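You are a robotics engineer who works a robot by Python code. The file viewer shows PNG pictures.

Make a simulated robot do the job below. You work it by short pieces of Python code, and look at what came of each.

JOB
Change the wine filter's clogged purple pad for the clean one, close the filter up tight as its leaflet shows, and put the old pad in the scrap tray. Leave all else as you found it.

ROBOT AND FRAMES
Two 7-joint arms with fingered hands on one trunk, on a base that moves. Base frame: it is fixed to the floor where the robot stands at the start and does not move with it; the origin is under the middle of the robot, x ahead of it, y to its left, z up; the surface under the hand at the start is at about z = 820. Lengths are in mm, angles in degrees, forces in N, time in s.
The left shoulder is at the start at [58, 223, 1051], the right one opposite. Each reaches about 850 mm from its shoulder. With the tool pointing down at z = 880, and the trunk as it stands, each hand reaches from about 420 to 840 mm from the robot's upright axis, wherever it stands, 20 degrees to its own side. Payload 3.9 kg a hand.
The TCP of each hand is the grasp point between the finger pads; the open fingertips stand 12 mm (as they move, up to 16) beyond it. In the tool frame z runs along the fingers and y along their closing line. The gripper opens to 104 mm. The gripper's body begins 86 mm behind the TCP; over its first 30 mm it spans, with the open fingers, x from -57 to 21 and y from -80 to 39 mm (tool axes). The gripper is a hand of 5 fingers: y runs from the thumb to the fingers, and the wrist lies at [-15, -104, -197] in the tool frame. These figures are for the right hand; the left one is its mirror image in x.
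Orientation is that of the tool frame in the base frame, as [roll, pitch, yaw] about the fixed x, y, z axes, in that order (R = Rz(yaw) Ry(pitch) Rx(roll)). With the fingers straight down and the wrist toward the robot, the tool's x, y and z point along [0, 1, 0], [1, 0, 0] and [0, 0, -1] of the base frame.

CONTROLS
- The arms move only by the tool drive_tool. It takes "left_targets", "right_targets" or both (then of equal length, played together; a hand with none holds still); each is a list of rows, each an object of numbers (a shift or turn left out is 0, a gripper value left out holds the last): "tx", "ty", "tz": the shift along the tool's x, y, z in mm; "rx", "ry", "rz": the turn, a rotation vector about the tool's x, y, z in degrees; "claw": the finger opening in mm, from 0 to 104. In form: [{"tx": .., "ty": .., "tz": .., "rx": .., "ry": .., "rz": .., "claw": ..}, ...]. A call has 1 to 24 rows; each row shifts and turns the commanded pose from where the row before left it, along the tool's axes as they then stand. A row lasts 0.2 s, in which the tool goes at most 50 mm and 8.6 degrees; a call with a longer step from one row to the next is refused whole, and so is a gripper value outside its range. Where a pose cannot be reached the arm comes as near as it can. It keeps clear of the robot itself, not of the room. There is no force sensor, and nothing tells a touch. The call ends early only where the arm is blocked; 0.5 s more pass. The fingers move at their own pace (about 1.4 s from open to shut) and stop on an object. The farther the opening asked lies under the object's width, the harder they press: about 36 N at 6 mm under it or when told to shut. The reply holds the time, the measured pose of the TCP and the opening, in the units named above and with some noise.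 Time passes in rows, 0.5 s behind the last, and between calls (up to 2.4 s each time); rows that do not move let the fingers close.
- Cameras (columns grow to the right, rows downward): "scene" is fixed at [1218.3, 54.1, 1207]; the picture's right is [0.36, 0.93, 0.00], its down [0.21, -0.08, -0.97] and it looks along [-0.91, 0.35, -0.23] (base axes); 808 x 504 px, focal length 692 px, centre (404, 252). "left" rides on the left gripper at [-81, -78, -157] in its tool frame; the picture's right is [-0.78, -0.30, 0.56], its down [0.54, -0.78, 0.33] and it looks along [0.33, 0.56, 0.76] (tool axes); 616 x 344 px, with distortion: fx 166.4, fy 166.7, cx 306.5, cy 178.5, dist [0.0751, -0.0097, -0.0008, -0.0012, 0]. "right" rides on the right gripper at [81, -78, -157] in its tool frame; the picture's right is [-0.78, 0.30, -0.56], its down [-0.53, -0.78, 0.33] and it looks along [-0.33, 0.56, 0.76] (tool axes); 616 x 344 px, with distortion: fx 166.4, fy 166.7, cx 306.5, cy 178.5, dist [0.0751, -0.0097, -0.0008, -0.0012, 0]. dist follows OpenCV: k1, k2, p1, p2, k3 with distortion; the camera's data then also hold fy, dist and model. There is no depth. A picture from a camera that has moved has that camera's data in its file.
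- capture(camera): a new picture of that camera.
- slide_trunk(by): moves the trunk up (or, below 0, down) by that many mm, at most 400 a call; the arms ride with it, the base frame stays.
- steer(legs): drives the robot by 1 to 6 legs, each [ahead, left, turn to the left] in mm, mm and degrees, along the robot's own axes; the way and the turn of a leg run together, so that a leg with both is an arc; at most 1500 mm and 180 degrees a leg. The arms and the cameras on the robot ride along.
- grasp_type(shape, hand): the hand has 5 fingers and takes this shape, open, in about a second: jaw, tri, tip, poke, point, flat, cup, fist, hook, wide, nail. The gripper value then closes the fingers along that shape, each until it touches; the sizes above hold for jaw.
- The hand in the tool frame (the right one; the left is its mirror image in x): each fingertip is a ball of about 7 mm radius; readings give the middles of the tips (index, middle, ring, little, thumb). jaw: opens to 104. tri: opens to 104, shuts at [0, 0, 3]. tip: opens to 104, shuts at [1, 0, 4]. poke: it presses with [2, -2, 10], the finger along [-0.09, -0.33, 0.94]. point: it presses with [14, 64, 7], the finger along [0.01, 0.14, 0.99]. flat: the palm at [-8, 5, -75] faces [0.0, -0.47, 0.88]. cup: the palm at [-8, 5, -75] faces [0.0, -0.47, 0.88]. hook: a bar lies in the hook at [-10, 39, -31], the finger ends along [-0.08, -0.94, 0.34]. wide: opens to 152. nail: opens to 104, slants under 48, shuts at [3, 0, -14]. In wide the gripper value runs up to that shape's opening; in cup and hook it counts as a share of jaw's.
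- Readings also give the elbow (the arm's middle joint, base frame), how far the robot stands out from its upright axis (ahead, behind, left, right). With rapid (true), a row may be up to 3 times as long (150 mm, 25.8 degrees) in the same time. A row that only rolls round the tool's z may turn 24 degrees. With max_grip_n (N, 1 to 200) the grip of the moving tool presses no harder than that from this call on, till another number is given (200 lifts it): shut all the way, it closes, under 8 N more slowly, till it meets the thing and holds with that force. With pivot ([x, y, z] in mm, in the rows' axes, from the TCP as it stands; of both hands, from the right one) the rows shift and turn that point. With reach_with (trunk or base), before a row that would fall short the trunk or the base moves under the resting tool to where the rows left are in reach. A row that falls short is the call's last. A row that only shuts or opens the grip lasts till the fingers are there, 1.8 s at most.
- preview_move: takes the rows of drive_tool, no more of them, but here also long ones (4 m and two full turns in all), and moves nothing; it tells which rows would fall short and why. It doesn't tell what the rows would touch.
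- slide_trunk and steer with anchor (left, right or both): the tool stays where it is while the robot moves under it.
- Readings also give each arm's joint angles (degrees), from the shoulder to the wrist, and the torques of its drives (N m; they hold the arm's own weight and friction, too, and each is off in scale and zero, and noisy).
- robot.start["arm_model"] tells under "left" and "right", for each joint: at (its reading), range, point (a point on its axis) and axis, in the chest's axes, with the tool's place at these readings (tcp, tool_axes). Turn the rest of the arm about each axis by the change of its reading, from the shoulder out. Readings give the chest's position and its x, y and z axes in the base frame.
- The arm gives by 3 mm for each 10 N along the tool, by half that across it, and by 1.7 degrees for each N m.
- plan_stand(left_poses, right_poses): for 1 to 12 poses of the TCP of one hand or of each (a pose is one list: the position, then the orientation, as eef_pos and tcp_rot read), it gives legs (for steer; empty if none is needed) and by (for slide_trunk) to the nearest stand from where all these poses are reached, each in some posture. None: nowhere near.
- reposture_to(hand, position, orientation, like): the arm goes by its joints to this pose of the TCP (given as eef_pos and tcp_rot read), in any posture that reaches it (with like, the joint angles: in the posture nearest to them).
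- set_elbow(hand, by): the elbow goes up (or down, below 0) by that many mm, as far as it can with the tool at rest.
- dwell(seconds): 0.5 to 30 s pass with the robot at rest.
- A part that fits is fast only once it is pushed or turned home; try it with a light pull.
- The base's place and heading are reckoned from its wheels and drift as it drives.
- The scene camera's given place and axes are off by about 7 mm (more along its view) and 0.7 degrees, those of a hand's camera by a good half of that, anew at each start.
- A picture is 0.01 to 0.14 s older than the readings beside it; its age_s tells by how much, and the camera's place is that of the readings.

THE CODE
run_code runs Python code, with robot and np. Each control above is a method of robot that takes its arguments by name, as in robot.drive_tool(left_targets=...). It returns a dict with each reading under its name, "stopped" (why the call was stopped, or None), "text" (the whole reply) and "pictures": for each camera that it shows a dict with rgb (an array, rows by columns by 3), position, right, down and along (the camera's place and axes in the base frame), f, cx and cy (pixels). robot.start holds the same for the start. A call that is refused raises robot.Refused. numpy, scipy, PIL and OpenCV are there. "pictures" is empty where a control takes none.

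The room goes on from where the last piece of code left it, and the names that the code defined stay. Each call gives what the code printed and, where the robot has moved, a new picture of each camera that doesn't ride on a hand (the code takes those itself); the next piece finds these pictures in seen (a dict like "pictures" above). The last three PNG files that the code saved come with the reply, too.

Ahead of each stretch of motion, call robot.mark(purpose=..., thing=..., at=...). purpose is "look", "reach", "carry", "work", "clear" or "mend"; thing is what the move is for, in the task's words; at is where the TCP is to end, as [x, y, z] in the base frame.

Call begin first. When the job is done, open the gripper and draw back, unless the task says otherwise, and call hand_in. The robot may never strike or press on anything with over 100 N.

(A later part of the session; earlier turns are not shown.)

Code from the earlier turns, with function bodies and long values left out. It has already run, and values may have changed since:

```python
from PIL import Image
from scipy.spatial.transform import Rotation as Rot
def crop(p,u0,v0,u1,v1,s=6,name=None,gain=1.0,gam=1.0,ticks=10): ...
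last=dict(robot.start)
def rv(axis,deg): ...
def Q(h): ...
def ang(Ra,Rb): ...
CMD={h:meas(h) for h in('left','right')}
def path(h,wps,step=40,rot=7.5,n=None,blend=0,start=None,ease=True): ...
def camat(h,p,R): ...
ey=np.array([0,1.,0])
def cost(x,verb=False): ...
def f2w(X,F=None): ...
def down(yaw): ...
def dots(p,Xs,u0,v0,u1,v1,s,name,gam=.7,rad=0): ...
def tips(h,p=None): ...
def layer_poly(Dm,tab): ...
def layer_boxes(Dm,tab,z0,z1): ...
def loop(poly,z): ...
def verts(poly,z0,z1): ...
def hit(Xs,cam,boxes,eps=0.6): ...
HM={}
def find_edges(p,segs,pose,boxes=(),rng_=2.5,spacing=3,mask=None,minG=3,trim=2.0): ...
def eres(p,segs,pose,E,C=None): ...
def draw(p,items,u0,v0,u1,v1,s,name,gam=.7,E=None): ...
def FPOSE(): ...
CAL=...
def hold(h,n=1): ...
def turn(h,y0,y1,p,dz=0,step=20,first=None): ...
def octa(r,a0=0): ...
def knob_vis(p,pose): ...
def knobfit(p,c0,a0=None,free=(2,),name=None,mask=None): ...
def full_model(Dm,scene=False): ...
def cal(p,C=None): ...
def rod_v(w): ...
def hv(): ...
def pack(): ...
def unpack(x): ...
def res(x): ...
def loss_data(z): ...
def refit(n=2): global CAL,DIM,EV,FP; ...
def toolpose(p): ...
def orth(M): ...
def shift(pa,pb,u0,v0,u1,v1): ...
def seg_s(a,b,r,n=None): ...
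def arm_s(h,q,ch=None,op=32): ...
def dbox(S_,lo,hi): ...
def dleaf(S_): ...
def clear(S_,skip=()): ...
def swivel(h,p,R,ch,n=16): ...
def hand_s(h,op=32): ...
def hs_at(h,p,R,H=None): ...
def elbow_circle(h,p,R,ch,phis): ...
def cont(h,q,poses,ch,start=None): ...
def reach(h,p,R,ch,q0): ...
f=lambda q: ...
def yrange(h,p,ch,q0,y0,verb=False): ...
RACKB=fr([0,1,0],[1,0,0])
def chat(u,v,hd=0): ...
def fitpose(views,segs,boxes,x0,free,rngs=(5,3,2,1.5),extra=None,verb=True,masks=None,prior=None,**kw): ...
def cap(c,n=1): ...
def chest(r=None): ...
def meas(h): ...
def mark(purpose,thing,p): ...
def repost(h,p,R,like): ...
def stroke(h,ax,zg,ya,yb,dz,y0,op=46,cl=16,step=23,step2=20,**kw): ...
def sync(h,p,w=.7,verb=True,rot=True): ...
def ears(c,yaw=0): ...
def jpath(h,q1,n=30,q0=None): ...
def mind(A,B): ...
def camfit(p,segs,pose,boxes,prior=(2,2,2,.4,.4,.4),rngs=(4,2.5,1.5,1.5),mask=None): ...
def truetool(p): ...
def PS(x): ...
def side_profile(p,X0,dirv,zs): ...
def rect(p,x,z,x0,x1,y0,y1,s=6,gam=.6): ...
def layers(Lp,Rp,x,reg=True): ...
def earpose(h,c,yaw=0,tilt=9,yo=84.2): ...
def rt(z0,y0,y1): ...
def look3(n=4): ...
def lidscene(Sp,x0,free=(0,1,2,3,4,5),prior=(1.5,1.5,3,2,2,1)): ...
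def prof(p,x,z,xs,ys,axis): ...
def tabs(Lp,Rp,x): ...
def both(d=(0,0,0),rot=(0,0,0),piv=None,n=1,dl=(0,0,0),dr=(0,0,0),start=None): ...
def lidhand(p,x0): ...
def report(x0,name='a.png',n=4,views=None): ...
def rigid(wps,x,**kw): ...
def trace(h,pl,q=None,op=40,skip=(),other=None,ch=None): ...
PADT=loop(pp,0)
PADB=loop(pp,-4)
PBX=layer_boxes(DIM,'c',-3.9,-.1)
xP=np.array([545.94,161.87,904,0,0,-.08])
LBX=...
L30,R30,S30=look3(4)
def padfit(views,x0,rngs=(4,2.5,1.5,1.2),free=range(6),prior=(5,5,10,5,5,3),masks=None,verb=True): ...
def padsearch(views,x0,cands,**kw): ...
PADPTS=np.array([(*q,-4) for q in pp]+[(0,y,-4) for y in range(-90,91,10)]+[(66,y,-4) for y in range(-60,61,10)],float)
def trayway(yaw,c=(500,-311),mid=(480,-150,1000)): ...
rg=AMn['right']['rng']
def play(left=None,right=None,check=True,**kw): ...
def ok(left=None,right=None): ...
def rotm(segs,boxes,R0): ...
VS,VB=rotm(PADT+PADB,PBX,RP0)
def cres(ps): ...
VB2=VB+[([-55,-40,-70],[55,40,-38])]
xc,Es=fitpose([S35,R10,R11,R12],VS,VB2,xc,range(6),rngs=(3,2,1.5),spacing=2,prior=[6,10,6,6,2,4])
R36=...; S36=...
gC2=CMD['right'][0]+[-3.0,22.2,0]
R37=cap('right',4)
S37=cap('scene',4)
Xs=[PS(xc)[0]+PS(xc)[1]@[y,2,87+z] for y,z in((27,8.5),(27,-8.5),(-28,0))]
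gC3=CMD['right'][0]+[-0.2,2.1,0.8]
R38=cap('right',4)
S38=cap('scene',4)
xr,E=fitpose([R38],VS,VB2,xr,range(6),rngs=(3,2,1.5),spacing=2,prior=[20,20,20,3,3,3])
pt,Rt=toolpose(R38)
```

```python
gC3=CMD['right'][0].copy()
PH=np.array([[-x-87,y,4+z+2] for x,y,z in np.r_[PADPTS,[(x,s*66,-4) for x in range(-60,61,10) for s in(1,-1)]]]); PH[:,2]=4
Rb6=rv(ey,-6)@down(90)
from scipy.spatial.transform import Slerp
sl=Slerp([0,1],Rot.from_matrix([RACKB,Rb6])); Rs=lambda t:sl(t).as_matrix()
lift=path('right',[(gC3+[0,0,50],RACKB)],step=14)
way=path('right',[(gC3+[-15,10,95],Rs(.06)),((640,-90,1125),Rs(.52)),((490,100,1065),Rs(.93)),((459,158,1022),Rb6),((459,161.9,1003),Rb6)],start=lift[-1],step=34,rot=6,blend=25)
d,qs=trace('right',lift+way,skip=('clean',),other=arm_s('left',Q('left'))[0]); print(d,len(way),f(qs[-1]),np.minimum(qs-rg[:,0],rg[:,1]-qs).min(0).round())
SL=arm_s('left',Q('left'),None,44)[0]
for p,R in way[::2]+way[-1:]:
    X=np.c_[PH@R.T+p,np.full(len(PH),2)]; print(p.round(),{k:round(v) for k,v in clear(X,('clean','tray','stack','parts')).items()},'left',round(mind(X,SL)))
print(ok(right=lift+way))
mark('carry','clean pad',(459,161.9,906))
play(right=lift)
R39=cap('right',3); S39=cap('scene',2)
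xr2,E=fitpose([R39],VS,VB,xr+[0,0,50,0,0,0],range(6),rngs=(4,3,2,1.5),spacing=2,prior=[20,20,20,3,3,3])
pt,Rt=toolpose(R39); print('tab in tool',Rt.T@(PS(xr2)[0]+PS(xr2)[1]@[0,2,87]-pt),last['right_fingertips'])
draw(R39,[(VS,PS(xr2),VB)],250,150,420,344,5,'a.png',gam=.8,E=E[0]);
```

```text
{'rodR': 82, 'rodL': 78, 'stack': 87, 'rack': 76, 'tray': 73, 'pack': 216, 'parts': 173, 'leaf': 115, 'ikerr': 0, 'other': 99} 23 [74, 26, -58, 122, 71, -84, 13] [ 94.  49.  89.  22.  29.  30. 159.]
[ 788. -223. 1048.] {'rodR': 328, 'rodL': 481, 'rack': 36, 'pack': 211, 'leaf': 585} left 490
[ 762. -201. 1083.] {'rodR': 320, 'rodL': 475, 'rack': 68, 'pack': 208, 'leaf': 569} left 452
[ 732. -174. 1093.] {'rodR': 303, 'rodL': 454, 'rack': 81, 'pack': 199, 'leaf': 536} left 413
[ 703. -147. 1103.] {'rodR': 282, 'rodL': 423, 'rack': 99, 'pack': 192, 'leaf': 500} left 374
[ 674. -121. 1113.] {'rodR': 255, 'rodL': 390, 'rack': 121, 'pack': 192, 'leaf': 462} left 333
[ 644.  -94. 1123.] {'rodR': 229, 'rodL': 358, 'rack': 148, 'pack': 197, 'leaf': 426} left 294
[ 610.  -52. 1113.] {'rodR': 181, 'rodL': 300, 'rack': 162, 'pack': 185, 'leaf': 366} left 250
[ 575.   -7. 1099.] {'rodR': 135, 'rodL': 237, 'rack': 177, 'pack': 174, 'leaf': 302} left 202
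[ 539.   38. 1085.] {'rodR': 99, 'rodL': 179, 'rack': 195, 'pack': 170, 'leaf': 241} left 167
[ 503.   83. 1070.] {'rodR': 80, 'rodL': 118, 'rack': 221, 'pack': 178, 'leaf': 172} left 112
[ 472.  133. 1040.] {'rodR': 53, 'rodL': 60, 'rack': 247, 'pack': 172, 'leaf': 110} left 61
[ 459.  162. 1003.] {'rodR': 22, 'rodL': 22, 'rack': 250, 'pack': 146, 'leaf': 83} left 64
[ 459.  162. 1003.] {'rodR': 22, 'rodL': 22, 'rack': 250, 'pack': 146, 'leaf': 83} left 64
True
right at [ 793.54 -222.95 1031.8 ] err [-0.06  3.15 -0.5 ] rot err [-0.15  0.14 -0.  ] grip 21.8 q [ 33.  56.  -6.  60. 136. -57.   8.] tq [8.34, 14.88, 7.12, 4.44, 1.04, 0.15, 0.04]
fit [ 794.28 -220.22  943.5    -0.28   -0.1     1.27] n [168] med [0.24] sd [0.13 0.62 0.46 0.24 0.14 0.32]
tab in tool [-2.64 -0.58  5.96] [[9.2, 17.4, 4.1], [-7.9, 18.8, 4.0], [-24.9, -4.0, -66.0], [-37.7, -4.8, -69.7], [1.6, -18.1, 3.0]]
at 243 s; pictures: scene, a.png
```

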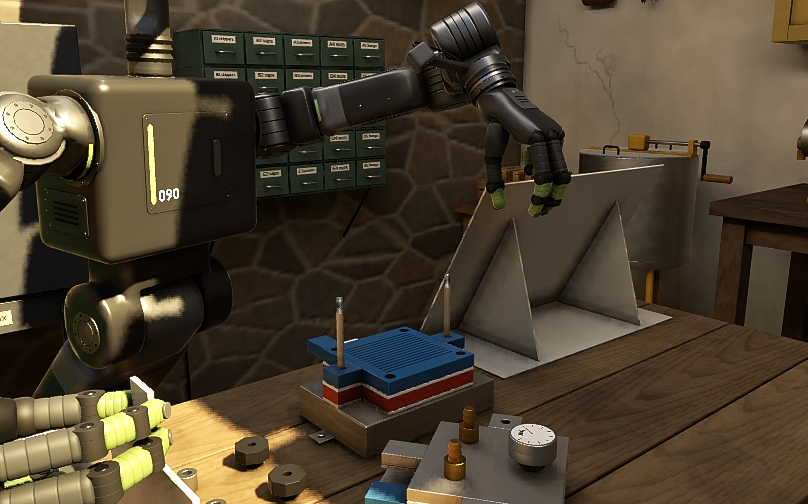

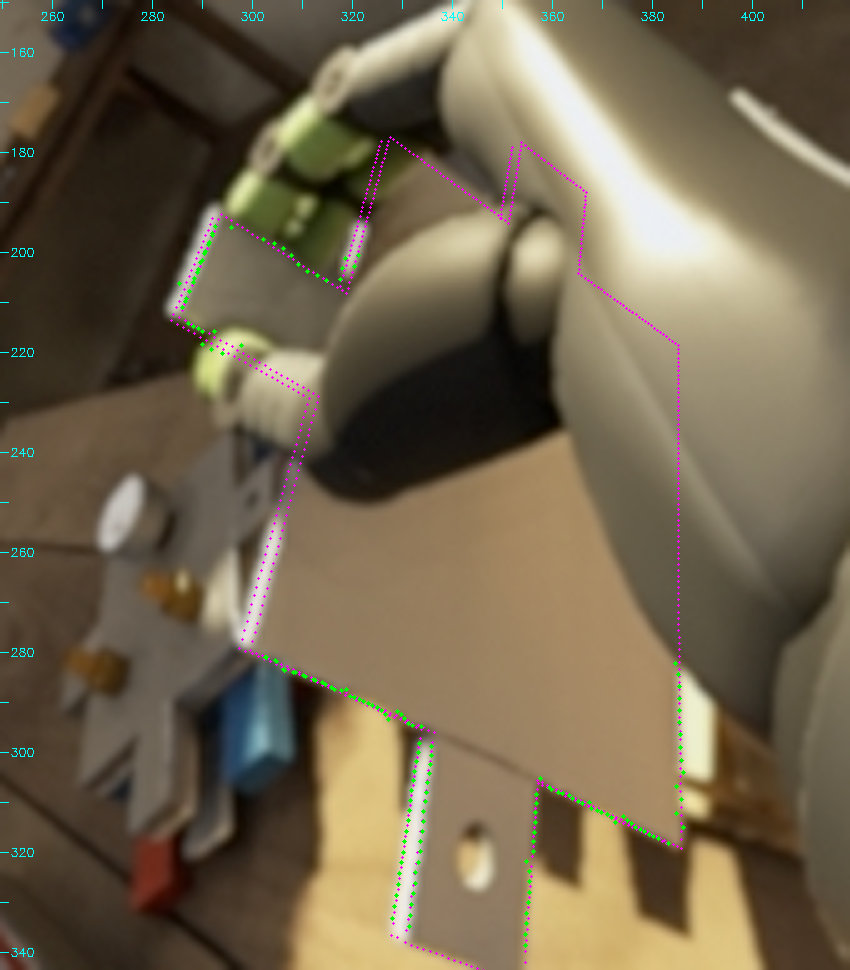

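```python
way=path('right',[(gC3+[-15,10,95],Rs(.06)),((640,-90,1125),Rs(.52)),((490,100,1070),Rs(.93)),((459,158,1030),Rb6),((459,161.9,1008),Rb6)],step=34,rot=6,blend=25)
play(right=way)
L40,R40,S40=look3(4)
x40,E=padsearch([S40],np.r_[meas('right')[0]+[87,0,-2],0,0,0],[[0,0,-1.5*a,b,a,0] for a in(-6,-4,-2,0,2,4,6) for b in(-1.5,1.5)],prior=(2,2,10,5,5,2),rngs=(3,2,1.5,1.2))
draw(S40,[(PADT+PADB,PS(x40),PBX)],300,220,500,340,6,'a.png',gam=.6); print(last['right_fingertips']); crop(L40,360,140,616,344,5,'b.png',gam=.8); crop(R40,250,150,420,344,5,'c.png',gam=.8);
```

```text
right at [ 458.66  162.28 1007.5 ] err [-0.34  0.38 -0.5 ] rot err [ 0.   0.1 -0. ] grip 21.5 q [ 74.  27. -57. 122.  72. -85.  12.] tq [10.79, 1.04, 8.71, 0.74, -0.24, 0.44, 0.07]
pad [ 545.31  159.04 1010.78   -0.29   -3.     -2.01] score 188
[[9.2, 17.4, 4.1], [-10.9, 18.4, 3.7], [-24.9, -4.0, -66.0], [-37.7, -4.8, -69.7], [1.6, -18.1, 3.0]]
at 249 s; pictures: scene, a.png, b.png, c.png
```

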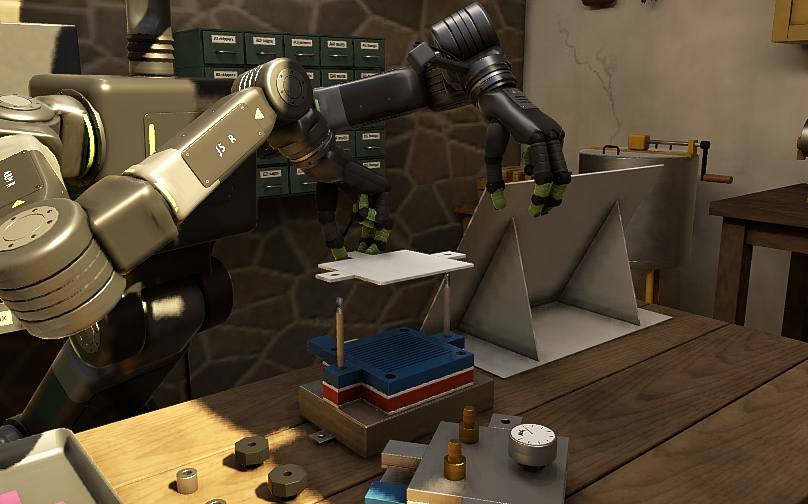

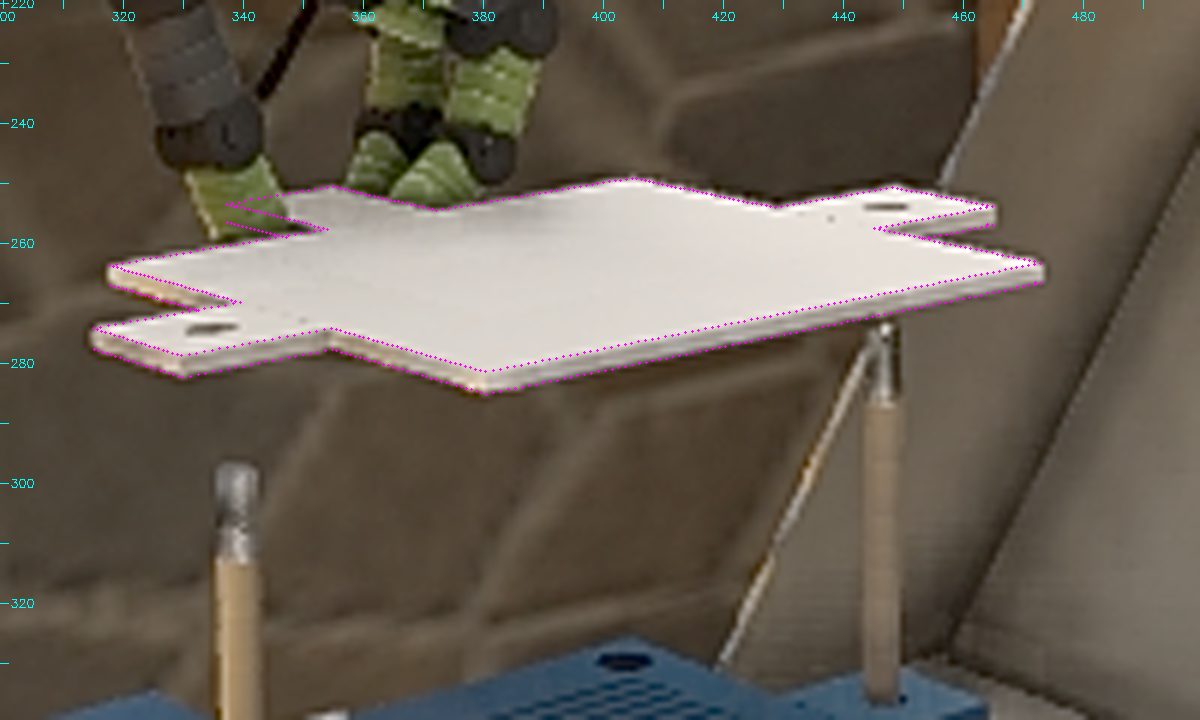

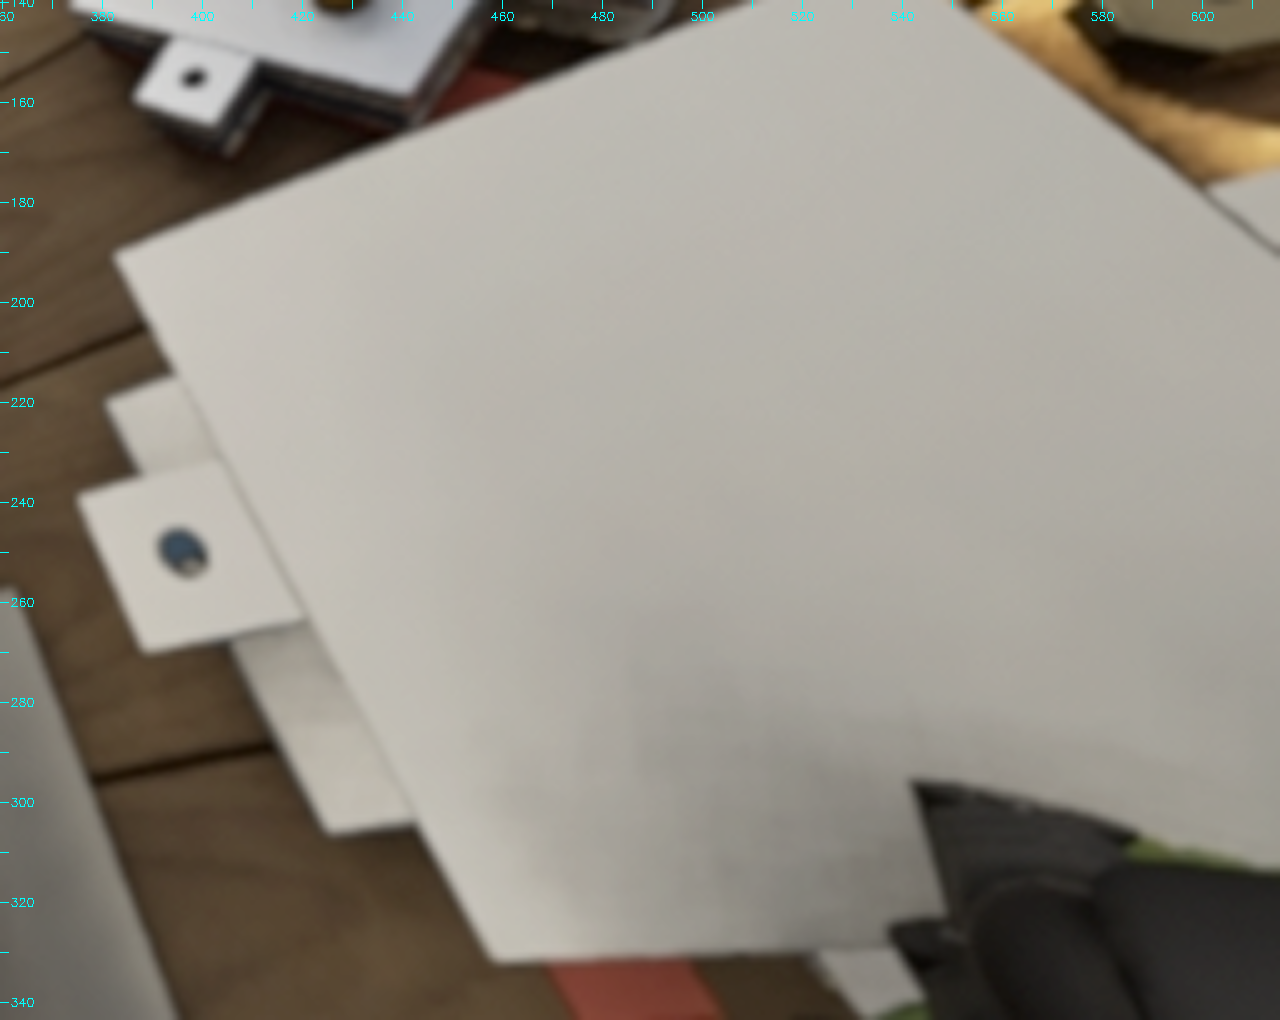

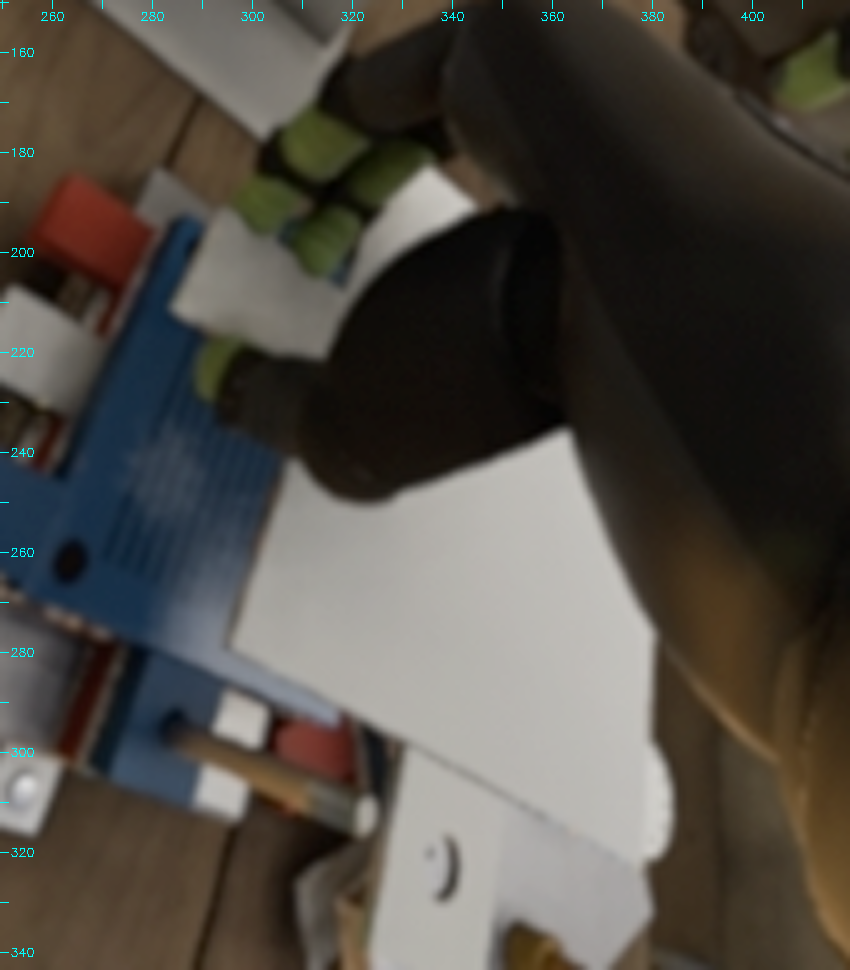

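```python
print(np.abs(L40['rgb'][200:320,370:395].astype(float)-L30['rgb'][200:320,370:395]).mean(), L40['position'],L30['position'])
def ring(c,r,z,n=16): return loop([(c[0]+r*np.cos(a),c[1]+r*np.sin(a)) for a in np.linspace(0,2*np.pi,n,endpoint=False)],z)
BASE=[((69.4,-98.6,-43.5),(69.4,98.6,-43.5)),((69.4,98.6,-43.5),(-69.4,98.6,-43.5)),((69.4,-98.6,-43.5),(-69.4,-98.6,-43.5)),((-69.4,-98.6,-43.5),(-69.4,98.6,-43.5))]
mL=np.zeros((344,616),np.uint8); mL[262:,478:]=1; mL[300:,465:]=1; mL|=HM['left'].astype(np.uint8)
E=camfit(L30,PADT+BASE,PS(xP),LBX,mask=mL,rngs=(5,3,2,1.5))
draw(L30,[(PADT+BASE+ring((0,82.2),3.75,79)+ring((0,-82.2),3.75,79),PS(xP),LBX)],360,160,616,344,5,'a.png',gam=.8,E=E)
def fixcam(p,ref):
    q=dict(p)
    for k in('position','right','down','along'): q[k]=ref[k]
    KEEP.append(q); CAL[id(q)]=CAL[id(ref)].copy(); return q
KEEP=[]
L40f=fixcam(L40,L30)
draw(L40f,[(BASE+ring((0,82.2),3.75,79),PS(xP),LBX),(PADT,PS(x40),PBX)],360,140,616,344,5,'b.png',gam=.8);
```

```text
21.56088888888889 [ 539.78  212.66 1232.7 ] [ 540.07  212.88 1232.2 ]
left camfit [ 5.47 -3.24 -6.21  0.22  1.12 -0.51] 216 med 0.2
at 249 s; pictures: a.png, b.png
```

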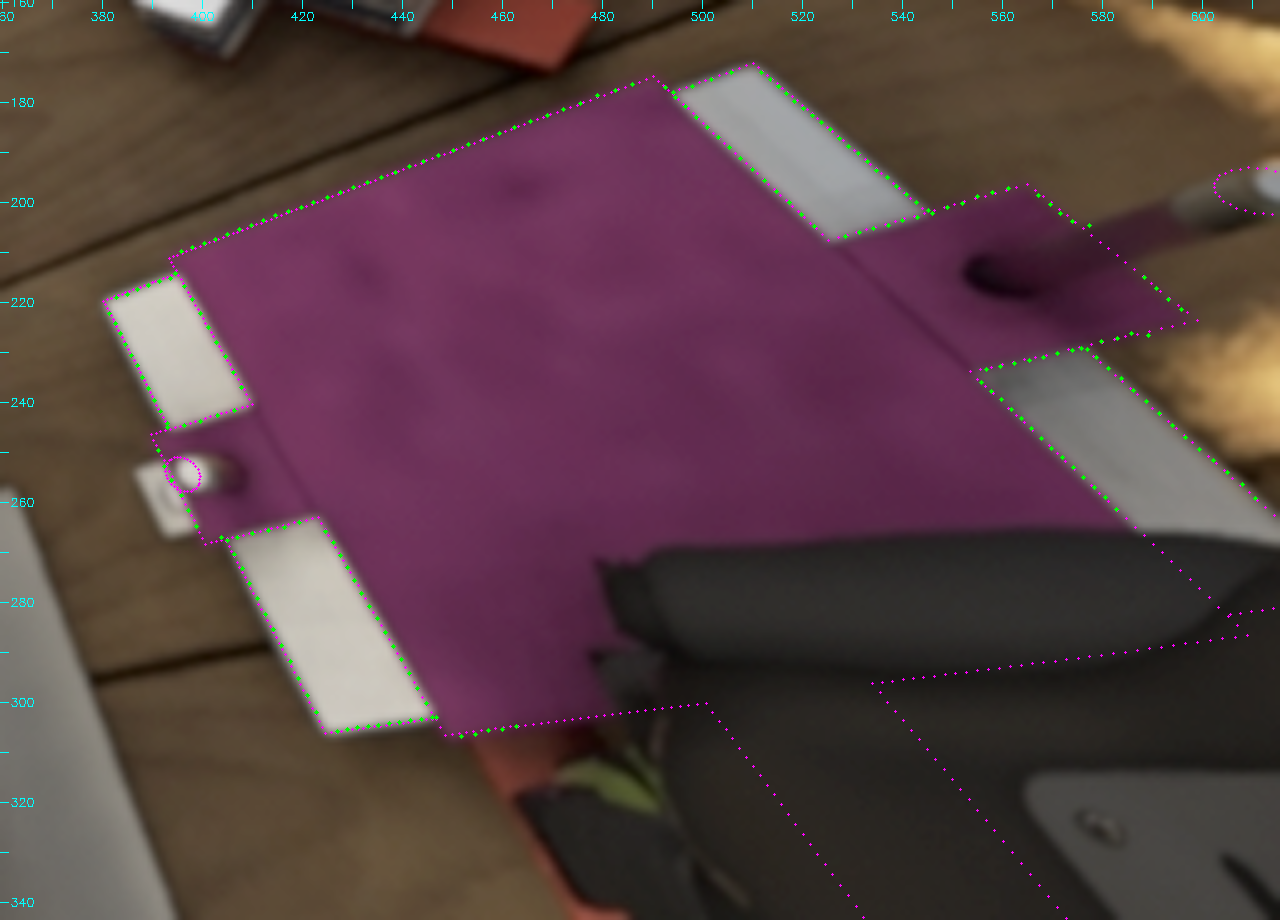

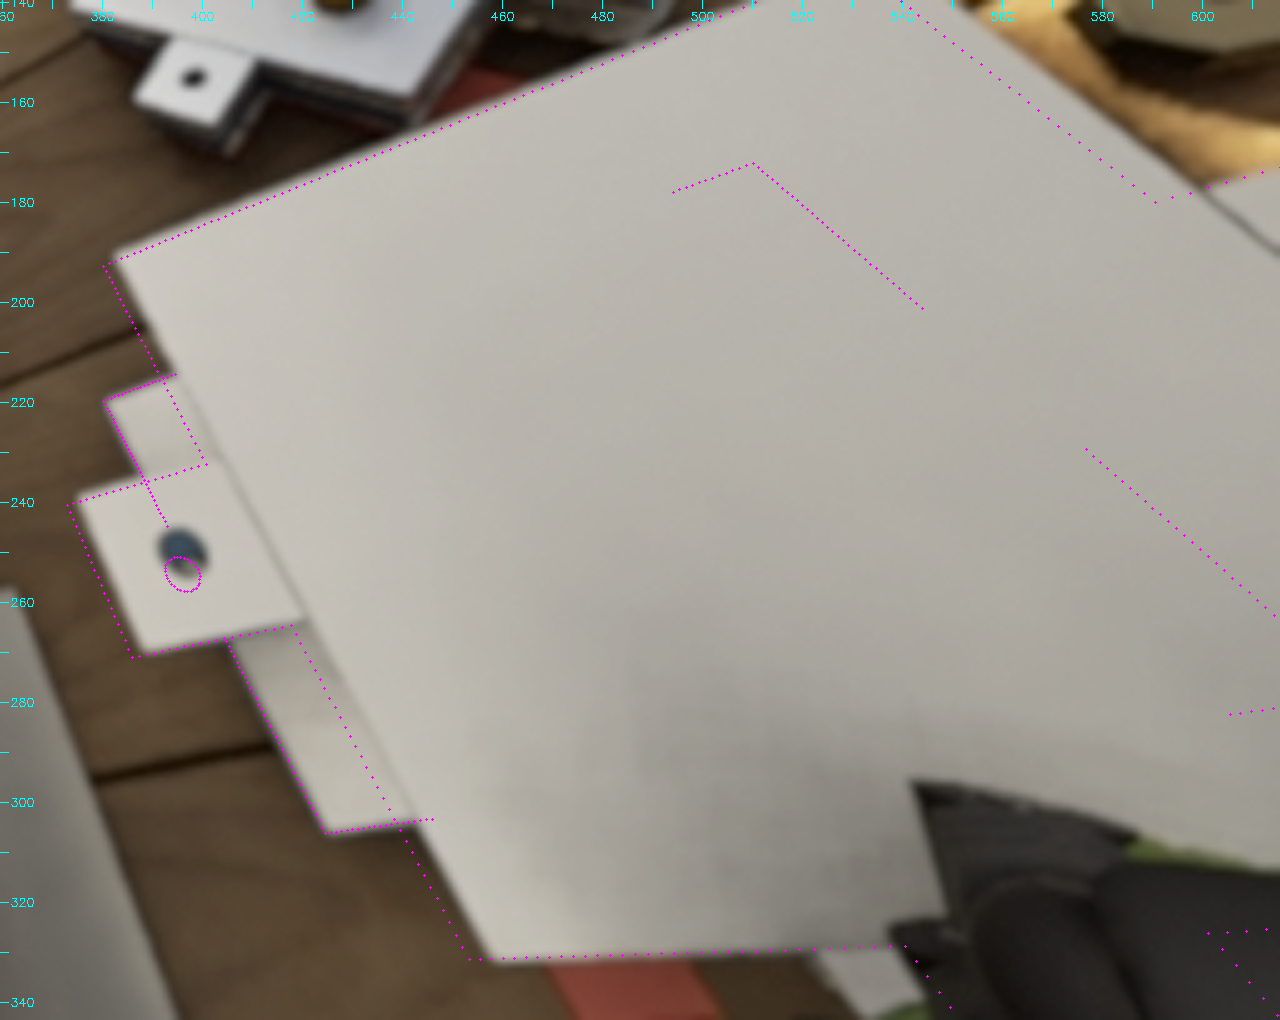

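```python
def carry(h,x,xt,n=None,**kw):
    o,R=PS(x); o1,R1=PS(xt); p,Rh=CMD[h]; return path(h,[(o1+R1@R.T@(p-o),R1@R.T@Rh)],n=n,**kw)
xt=np.array([545.94,161.87,991.5,0,0,-.08])
play(right=carry('right',x40,xt,n=4))
L41,R41,S41=look3(5)
x41,E=padsearch([S41],xt,[[0,0,-1.5*a,b,a,0] for a in(-1,0,1) for b in(-.5,.5)],prior=(2,2,10,5,5,2),rngs=(3,2,1.5,1.2))
def holeview(Lp,Rp,Sp,x=None,zr=983):
    a=crop(Lp,372,228,428,280,10,None,gam=.9); b=crop(Rp,305,290,361,342,10,None,gam=.9)
    c=crop(Sp,318,275,358,315,14,None,gam=.8); d=crop(Sp,427,255,467,295,14,None,gam=.8)
    Image.fromarray(np.vstack([np.hstack([a,b]),np.hstack([d,c])])).save('a.png')
holeview(L41,R41,S41)
```

```text
right at [458.25 161.68 993.2 ] err [-1.3  -0.14 -0.04] rot err [-0.09 -0.19 -0.11] grip 21.2 q [ 71.  28. -57. 121.  73. -82.   9.] tq [10.15, 0.72, 8.19, 0.88, -0.28, 0.63, 0.04]
pad [546.56 164.72 992.68  -0.48  -0.52   1.72] score 198
at 250 s; pictures: scene, a.png
```

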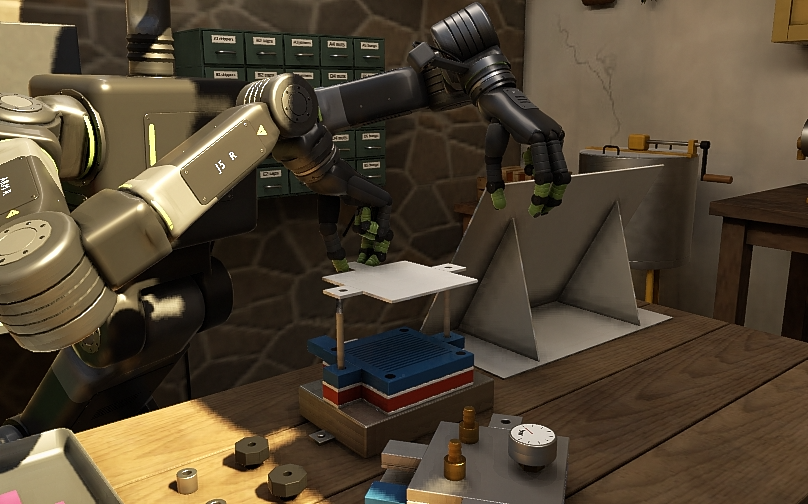

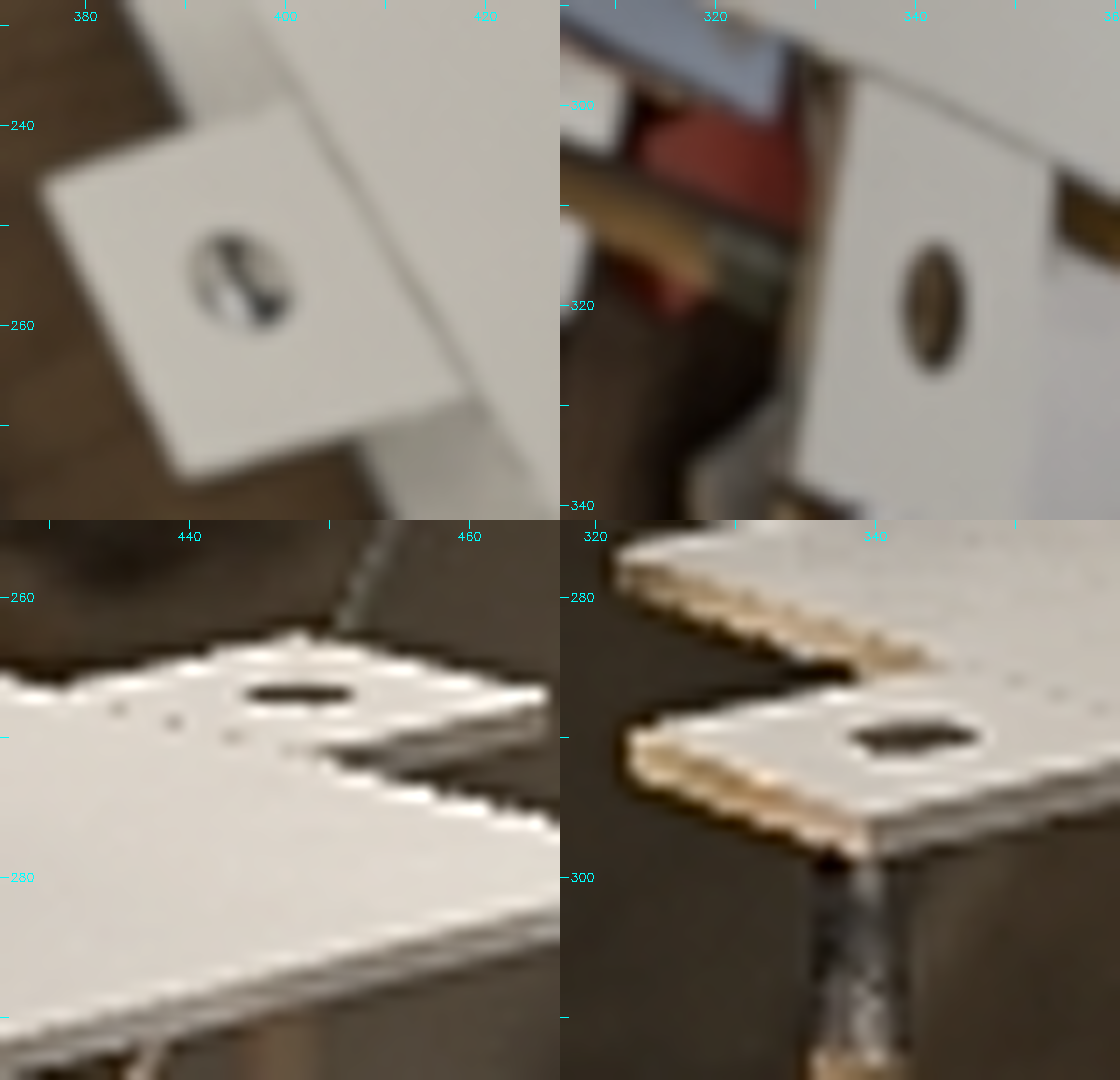

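```python
print(last['right_fingertips'])
xt=np.array([545.94,161.87,990.5,0,0,-.08])
play(right=carry('right',x41,xt,n=3))
L42,R42,S42=look3(5)
x42,E=padsearch([S42],xt,[[0,0,-1.5*a,b,a,c] for a in(-1,1) for b in(-.5,.5) for c in(-1,1)],prior=(2,2,10,5,5,2),rngs=(3,2,1.5,1.2))
holeview(L42,R42,S42); print(last['right_fingertips'])
```

```text
[[7.7, 17.9, 3.6], [-10.9, 18.4, 3.7], [-24.9, -4.0, -66.0], [-37.7, -4.8, -69.7], [-0.7, -19.4, 3.3]]
right at [457.46 162.15 991.4 ] err [-1.44  0.47 -0.45] rot err [-0.17 -0.3   0.01] grip 21.2 q [ 70.  28. -57. 122.  72. -82.  11.] tq [10.37, 0.71, 8.0, 1.65, -0.36, 0.6, 0.08]
pad [546.79 162.66 990.1   -0.2   -0.05   0.36] score 198
[[7.7, 17.9, 3.6], [-10.9, 18.4, 3.7], [-24.9, -4.0, -66.0], [-37.7, -4.8, -69.7], [-0.7, -19.4, 3.3]]
at 251 s; pictures: scene, a.png
```

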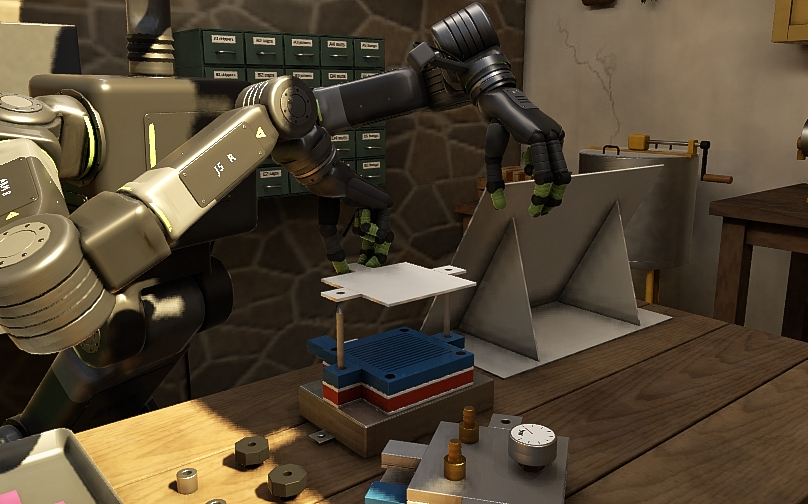

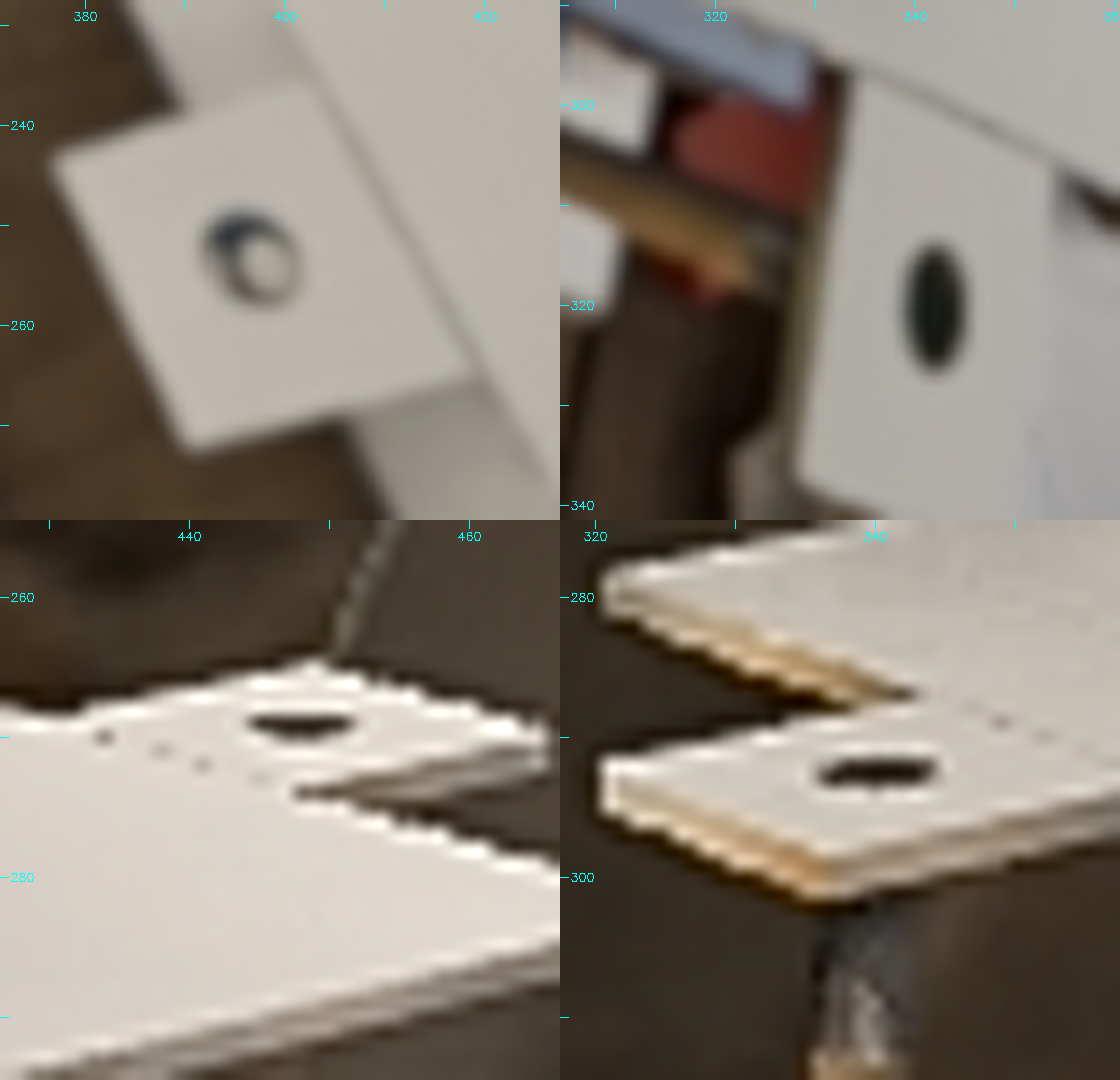

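```python
a=carry('right',x42,[545.94,161.9,988.5,0,0,.1],n=1); p1,R1=a[-1]
play(right=a+[a[-1]]+[(p1-[0,0,z],R1) for z in(2,4.5,7.5,11)])
L43,R43,S43=look3(4)
x43,E=padsearch([S43],[545.94,161.9,977.5,0,0,.1],[[0,0,-1.5*a,b,a,0] for a in(-4,-2,0,2) for b in(-2,0,2)],prior=(2,2,10,5,5,2),rngs=(3,2,1.5,1.2))
holeview(L43,R43,S43); print(last['right_fingertips'])
```

```text
right at [457.4 160.7 978.5] err [-0.65 -0.62 -0.81] rot err [-0.37 -0.35  0.26] grip 21.3 q [ 69.  29. -58. 122.  71. -80.  11.] tq [10.14, 0.48, 7.81, 1.2, -0.29, 0.58, 0.01]
pad [545.5  161.62 978.99   0.07  -0.65   0.16] score 195
[[7.7, 17.9, 3.6], [-9.5, 17.9, 5.3], [-24.9, -4.0, -66.0], [-37.7, -4.8, -69.7], [0.4, -19.2, 2.6]]
at 253 s; pictures: scene, a.png
```

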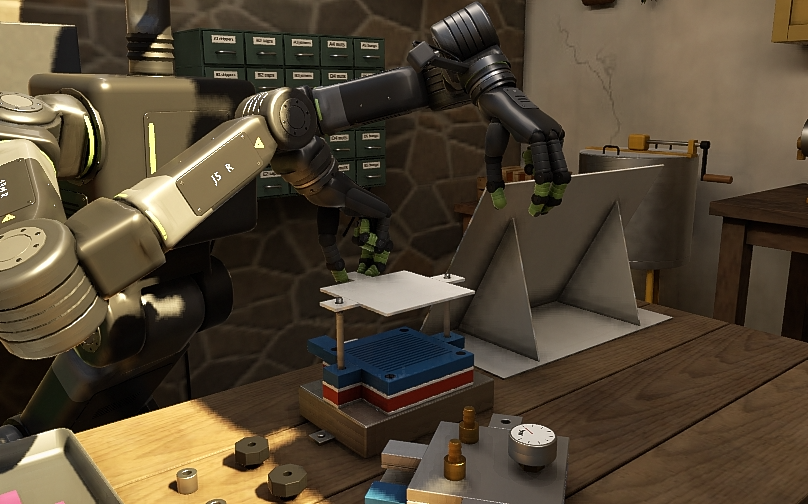

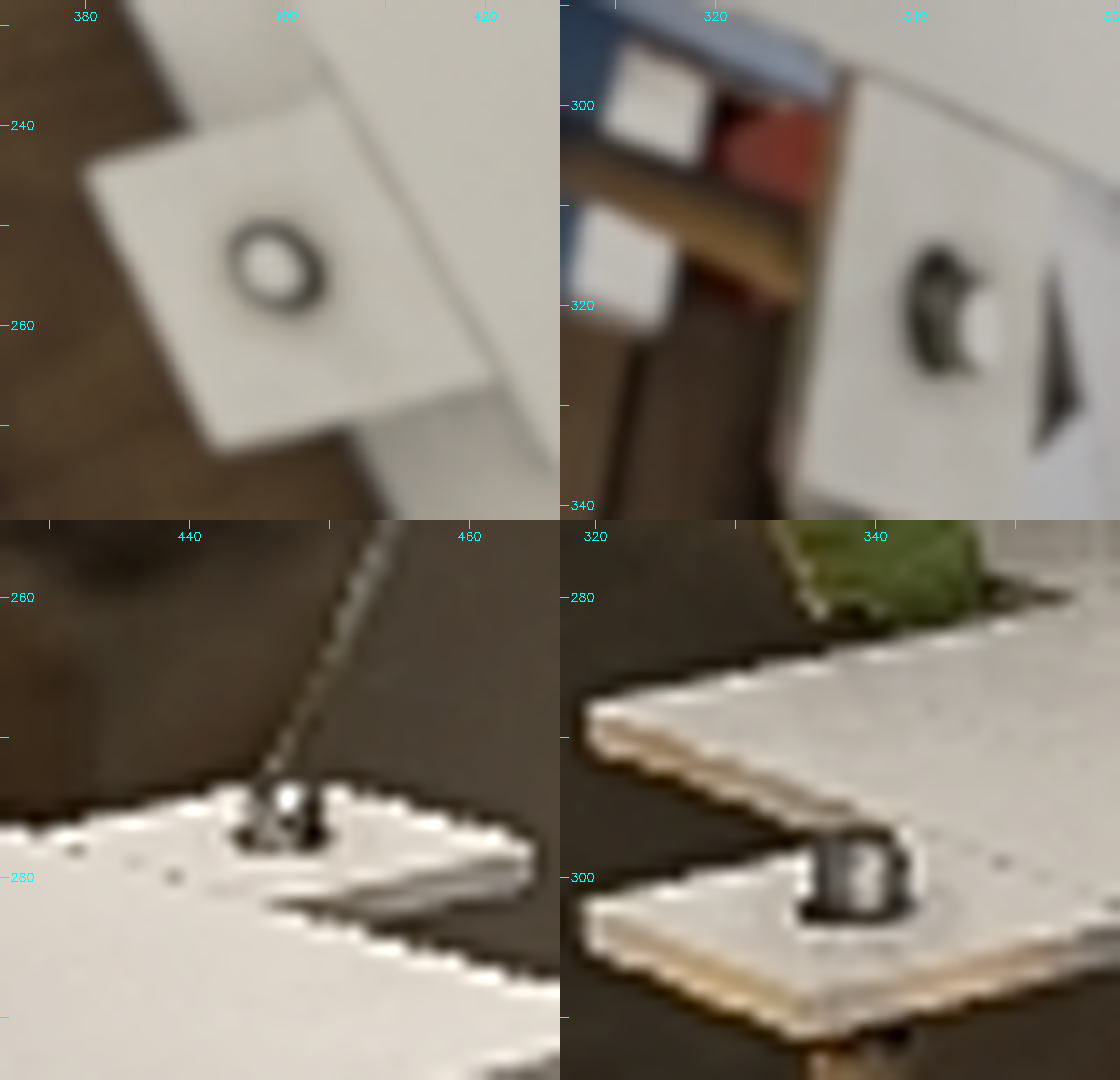

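```python
p1,R1=CMD['right']; R1=rv(ey,.4)@R1; p1=p1+[.4,.2,0]
play(right=[(p1-[0,0,z],R1) for z in(4,9,15,22,30)])
S44=cap('scene',2)
x44,E=padsearch([S44],[545.94,161.9,949,0,0,.1],[[0,0,-1.5*a,b,a,0] for a in(-6,-3,0,2) for b in(-2,0,2)],prior=(2,2,10,5,5,2),rngs=(3,2,1.5,1.2))
if abs(x44[2]-949)<4 and abs(x44[4])<3:
    play(right=[(p1-[0,0,z],R1) for z in(36,45,54,62,68,72)])
    L45,R45,S45=look3(3)
    x45,E=padsearch([S45],[545.94,161.9,907,0,0,.1],[[0,0,-1.5*a,b,a,0] for a in(-3,-1,1) for b in(-1,1)],prior=(2,2,10,5,5,2),rngs=(3,2,1.5,1.2))
    draw(S45,[(PADT+PADB,PS(x45),PBX)],290,280,490,410,6,'a.png',gam=.7)
```

```text
right at [458.13 159.4  948.7 ] err [-0.32 -2.12 -0.61] rot err [-0.07  0.05  0.28] grip 21.3 q [ 65.  30. -60. 122.  68. -77.   9.] tq [9.93, 0.69, 7.92, 2.52, -0.23, 0.63, 0.02]
pad [545.77 161.17 947.51   0.43  -0.06  -0.04] score 198
right at [458.73 161.21 906.4 ] err [ 0.28 -0.32 -0.91] rot err [-0.07  0.05  0.28] grip 21.5 q [ 60.  31. -63. 121.  63. -73.   6.] tq [9.58, 1.35, 8.18, 2.5, -0.44, 0.58, 0.06]
pad [546.13 161.8  909.59   0.61  -2.91   0.09] score 200
at 256 s; pictures: scene, a.png
```

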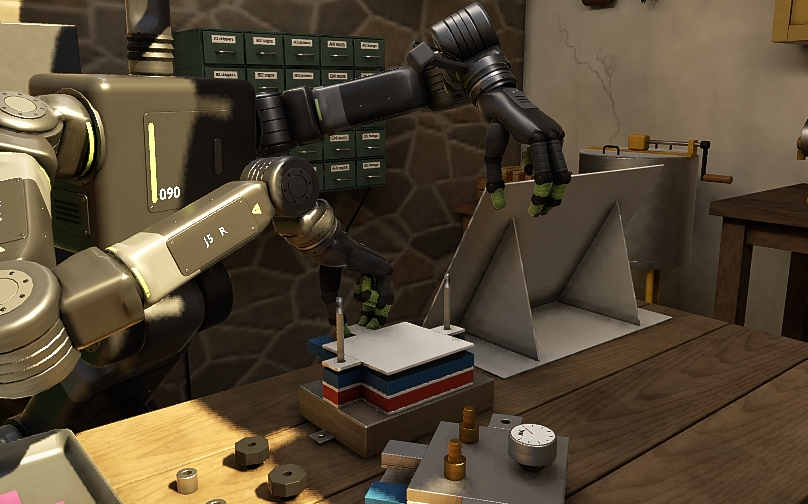

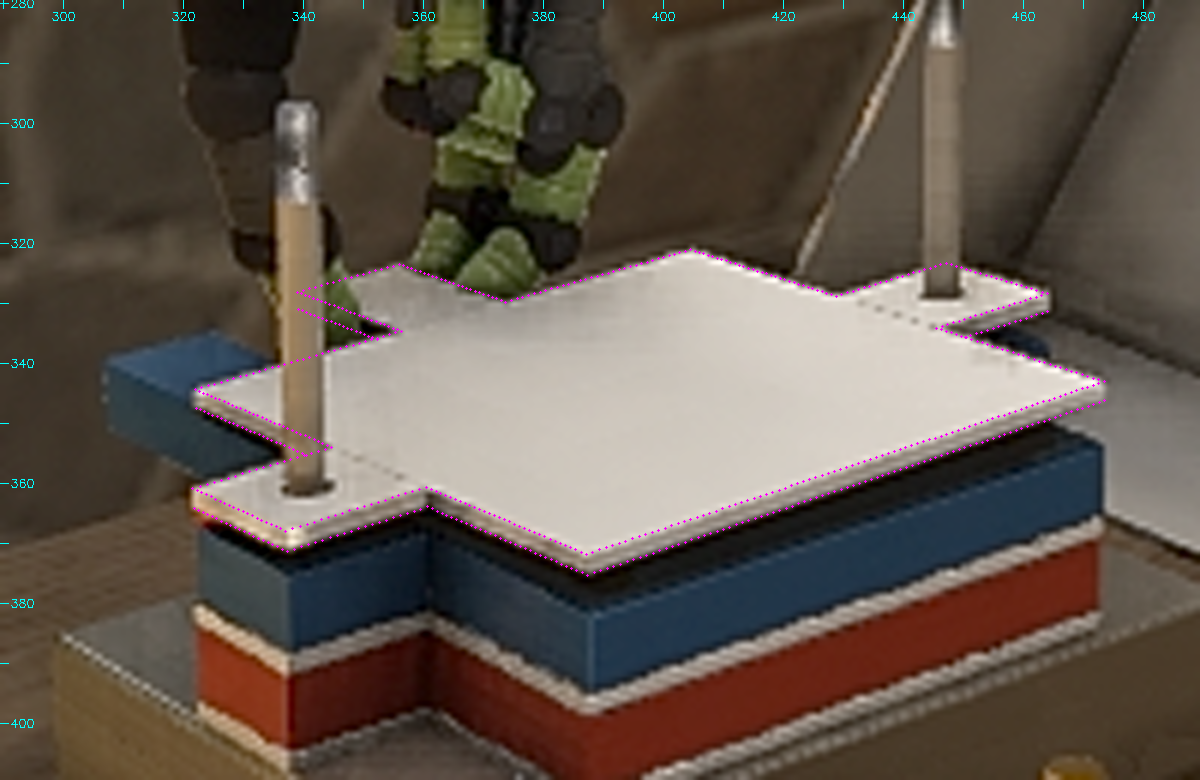

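```python
p1,R1=CMD['right']; R2=rv(ey,3.0)@R1
a=path('right',[(p1-[0,0,1.0],R2)],n=2)
play(right=a+[a[-1]],rc=[None,None,39])
L46,R46,S46=look3(3)
x46,E=padsearch([S46],xP,[[0,0,0,0,0,0],[0,0,2,0,-1,0]],prior=(2,2,10,5,5,2),rngs=(3,2,1.5,1.2))
draw(S46,[(PADT+PADB,PS(x46),PBX)],290,280,490,410,6,'a.png',gam=.7)
for i in range(18,29):
    g=globals(); x=g.get('x%d'%i); o=[]
    for p in(g['L%d'%i],g['R%d'%i]):
        keep=CAL.get(id(p)); y=lidhand(p,x); pt,Rt=toolpose(p); Rl=PS(y)[1]; CAL[id(p)]=keep if keep is not None else np.zeros(6)
        o+=[(Rl.T@(pt-y[:3])+[0,0,51.2]).round(1),(Rl.T@Rt[:,2]).round(2)]
    print(i,np.round(x,1),*o)
```

```text
right at [457.75 160.8  905.5 ] err [-0.7  -0.73 -0.81] rot err [-0.06 -0.15  0.28] grip 38.5 q [ 60.  31. -62. 119.  66. -73.   6.] tq [10.01, 0.75, 7.76, 2.52, -0.03, 0.51, 0.04]
pad [546.34 161.53 904.2    0.05  -0.09   0.16] score 203
18 [546.3 162.1 955.8   0.2   0.3  -0.1] [-1.5 85.1 11.1] [ 0.08 -0.16 -0.98] [ -1.1 -84.5  11.6] [ 0.08  0.15 -0.98]
19 [545.8 162.9 955.6   0.    0.3  -0.1] [-2.1 81.6 10.9] [ 0.08 -0.15 -0.99] [ -0.5 -88.4  11.4] [ 0.09  0.16 -0.98]
20 [545.9 161.8 957.9   0.1  -1.4   0.1] [-1.3 82.9 12.9] [ 0.05 -0.15 -0.99] [  0.1 -87.2  14.1] [ 0.05  0.15 -0.99]
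21 [545.8 161.6 967.7   0.7  -0.1  -0.2] [-1.3 82.6 13.3] [ 0.06 -0.17 -0.98] [  0.1 -87.2  14.7] [ 0.06  0.14 -0.99]
22 [545.9 161.9 968.3   0.6   0.   -0.4] [-1.4 82.4 13.3] [ 0.06 -0.17 -0.98] [  0.2 -87.3  14.7] [ 0.06  0.14 -0.99]
23 [ 545.2  165.3 1050.3   -0.1   -1.8   -0.6] [-1.8 81.8 14.2] [ 0.03 -0.16 -0.99] [  0.  -88.9  15.4] [ 0.03  0.15 -0.99]
24 [764.3  97.6 958.3   0.3  -2.3  35.2] [-2.2 80.6 15.6] [-0.01 -0.16 -0.99] [ -0.8 -89.9  16.1] [-0.01  0.15 -0.99]
25 [764.8 100.7 876.7  -0.2  -0.6  34.8] [-1.8 80.5 16.1] [-0.01 -0.16 -0.99] [ -0.8 -90.2  17. ] [-0.02  0.14 -0.99]
26 [764.7 100.7 876.9  -0.2  -0.5  34.8] [-1.6 80.3 15.7] [-0.01 -0.16 -0.99] [ -0.8 -90.2  17. ] [-0.02  0.14 -0.99]
27 [765.1 101.7 872.1   0.2   0.3  34.8] [-1.8 79.8 15.6] [ 0.01 -0.17 -0.99] [ -1.6 -89.7  17.2] [-0.    0.14 -0.99]
28 [765.5 100.6 872.5   0.1   0.2  34.9] [-2.9 79.8 13.1] [ 0.   -0.17 -0.99] [ -1.6 -88.7  16. ] [-0.01  0.14 -0.99]
at 258 s; pictures: scene, a.png
```

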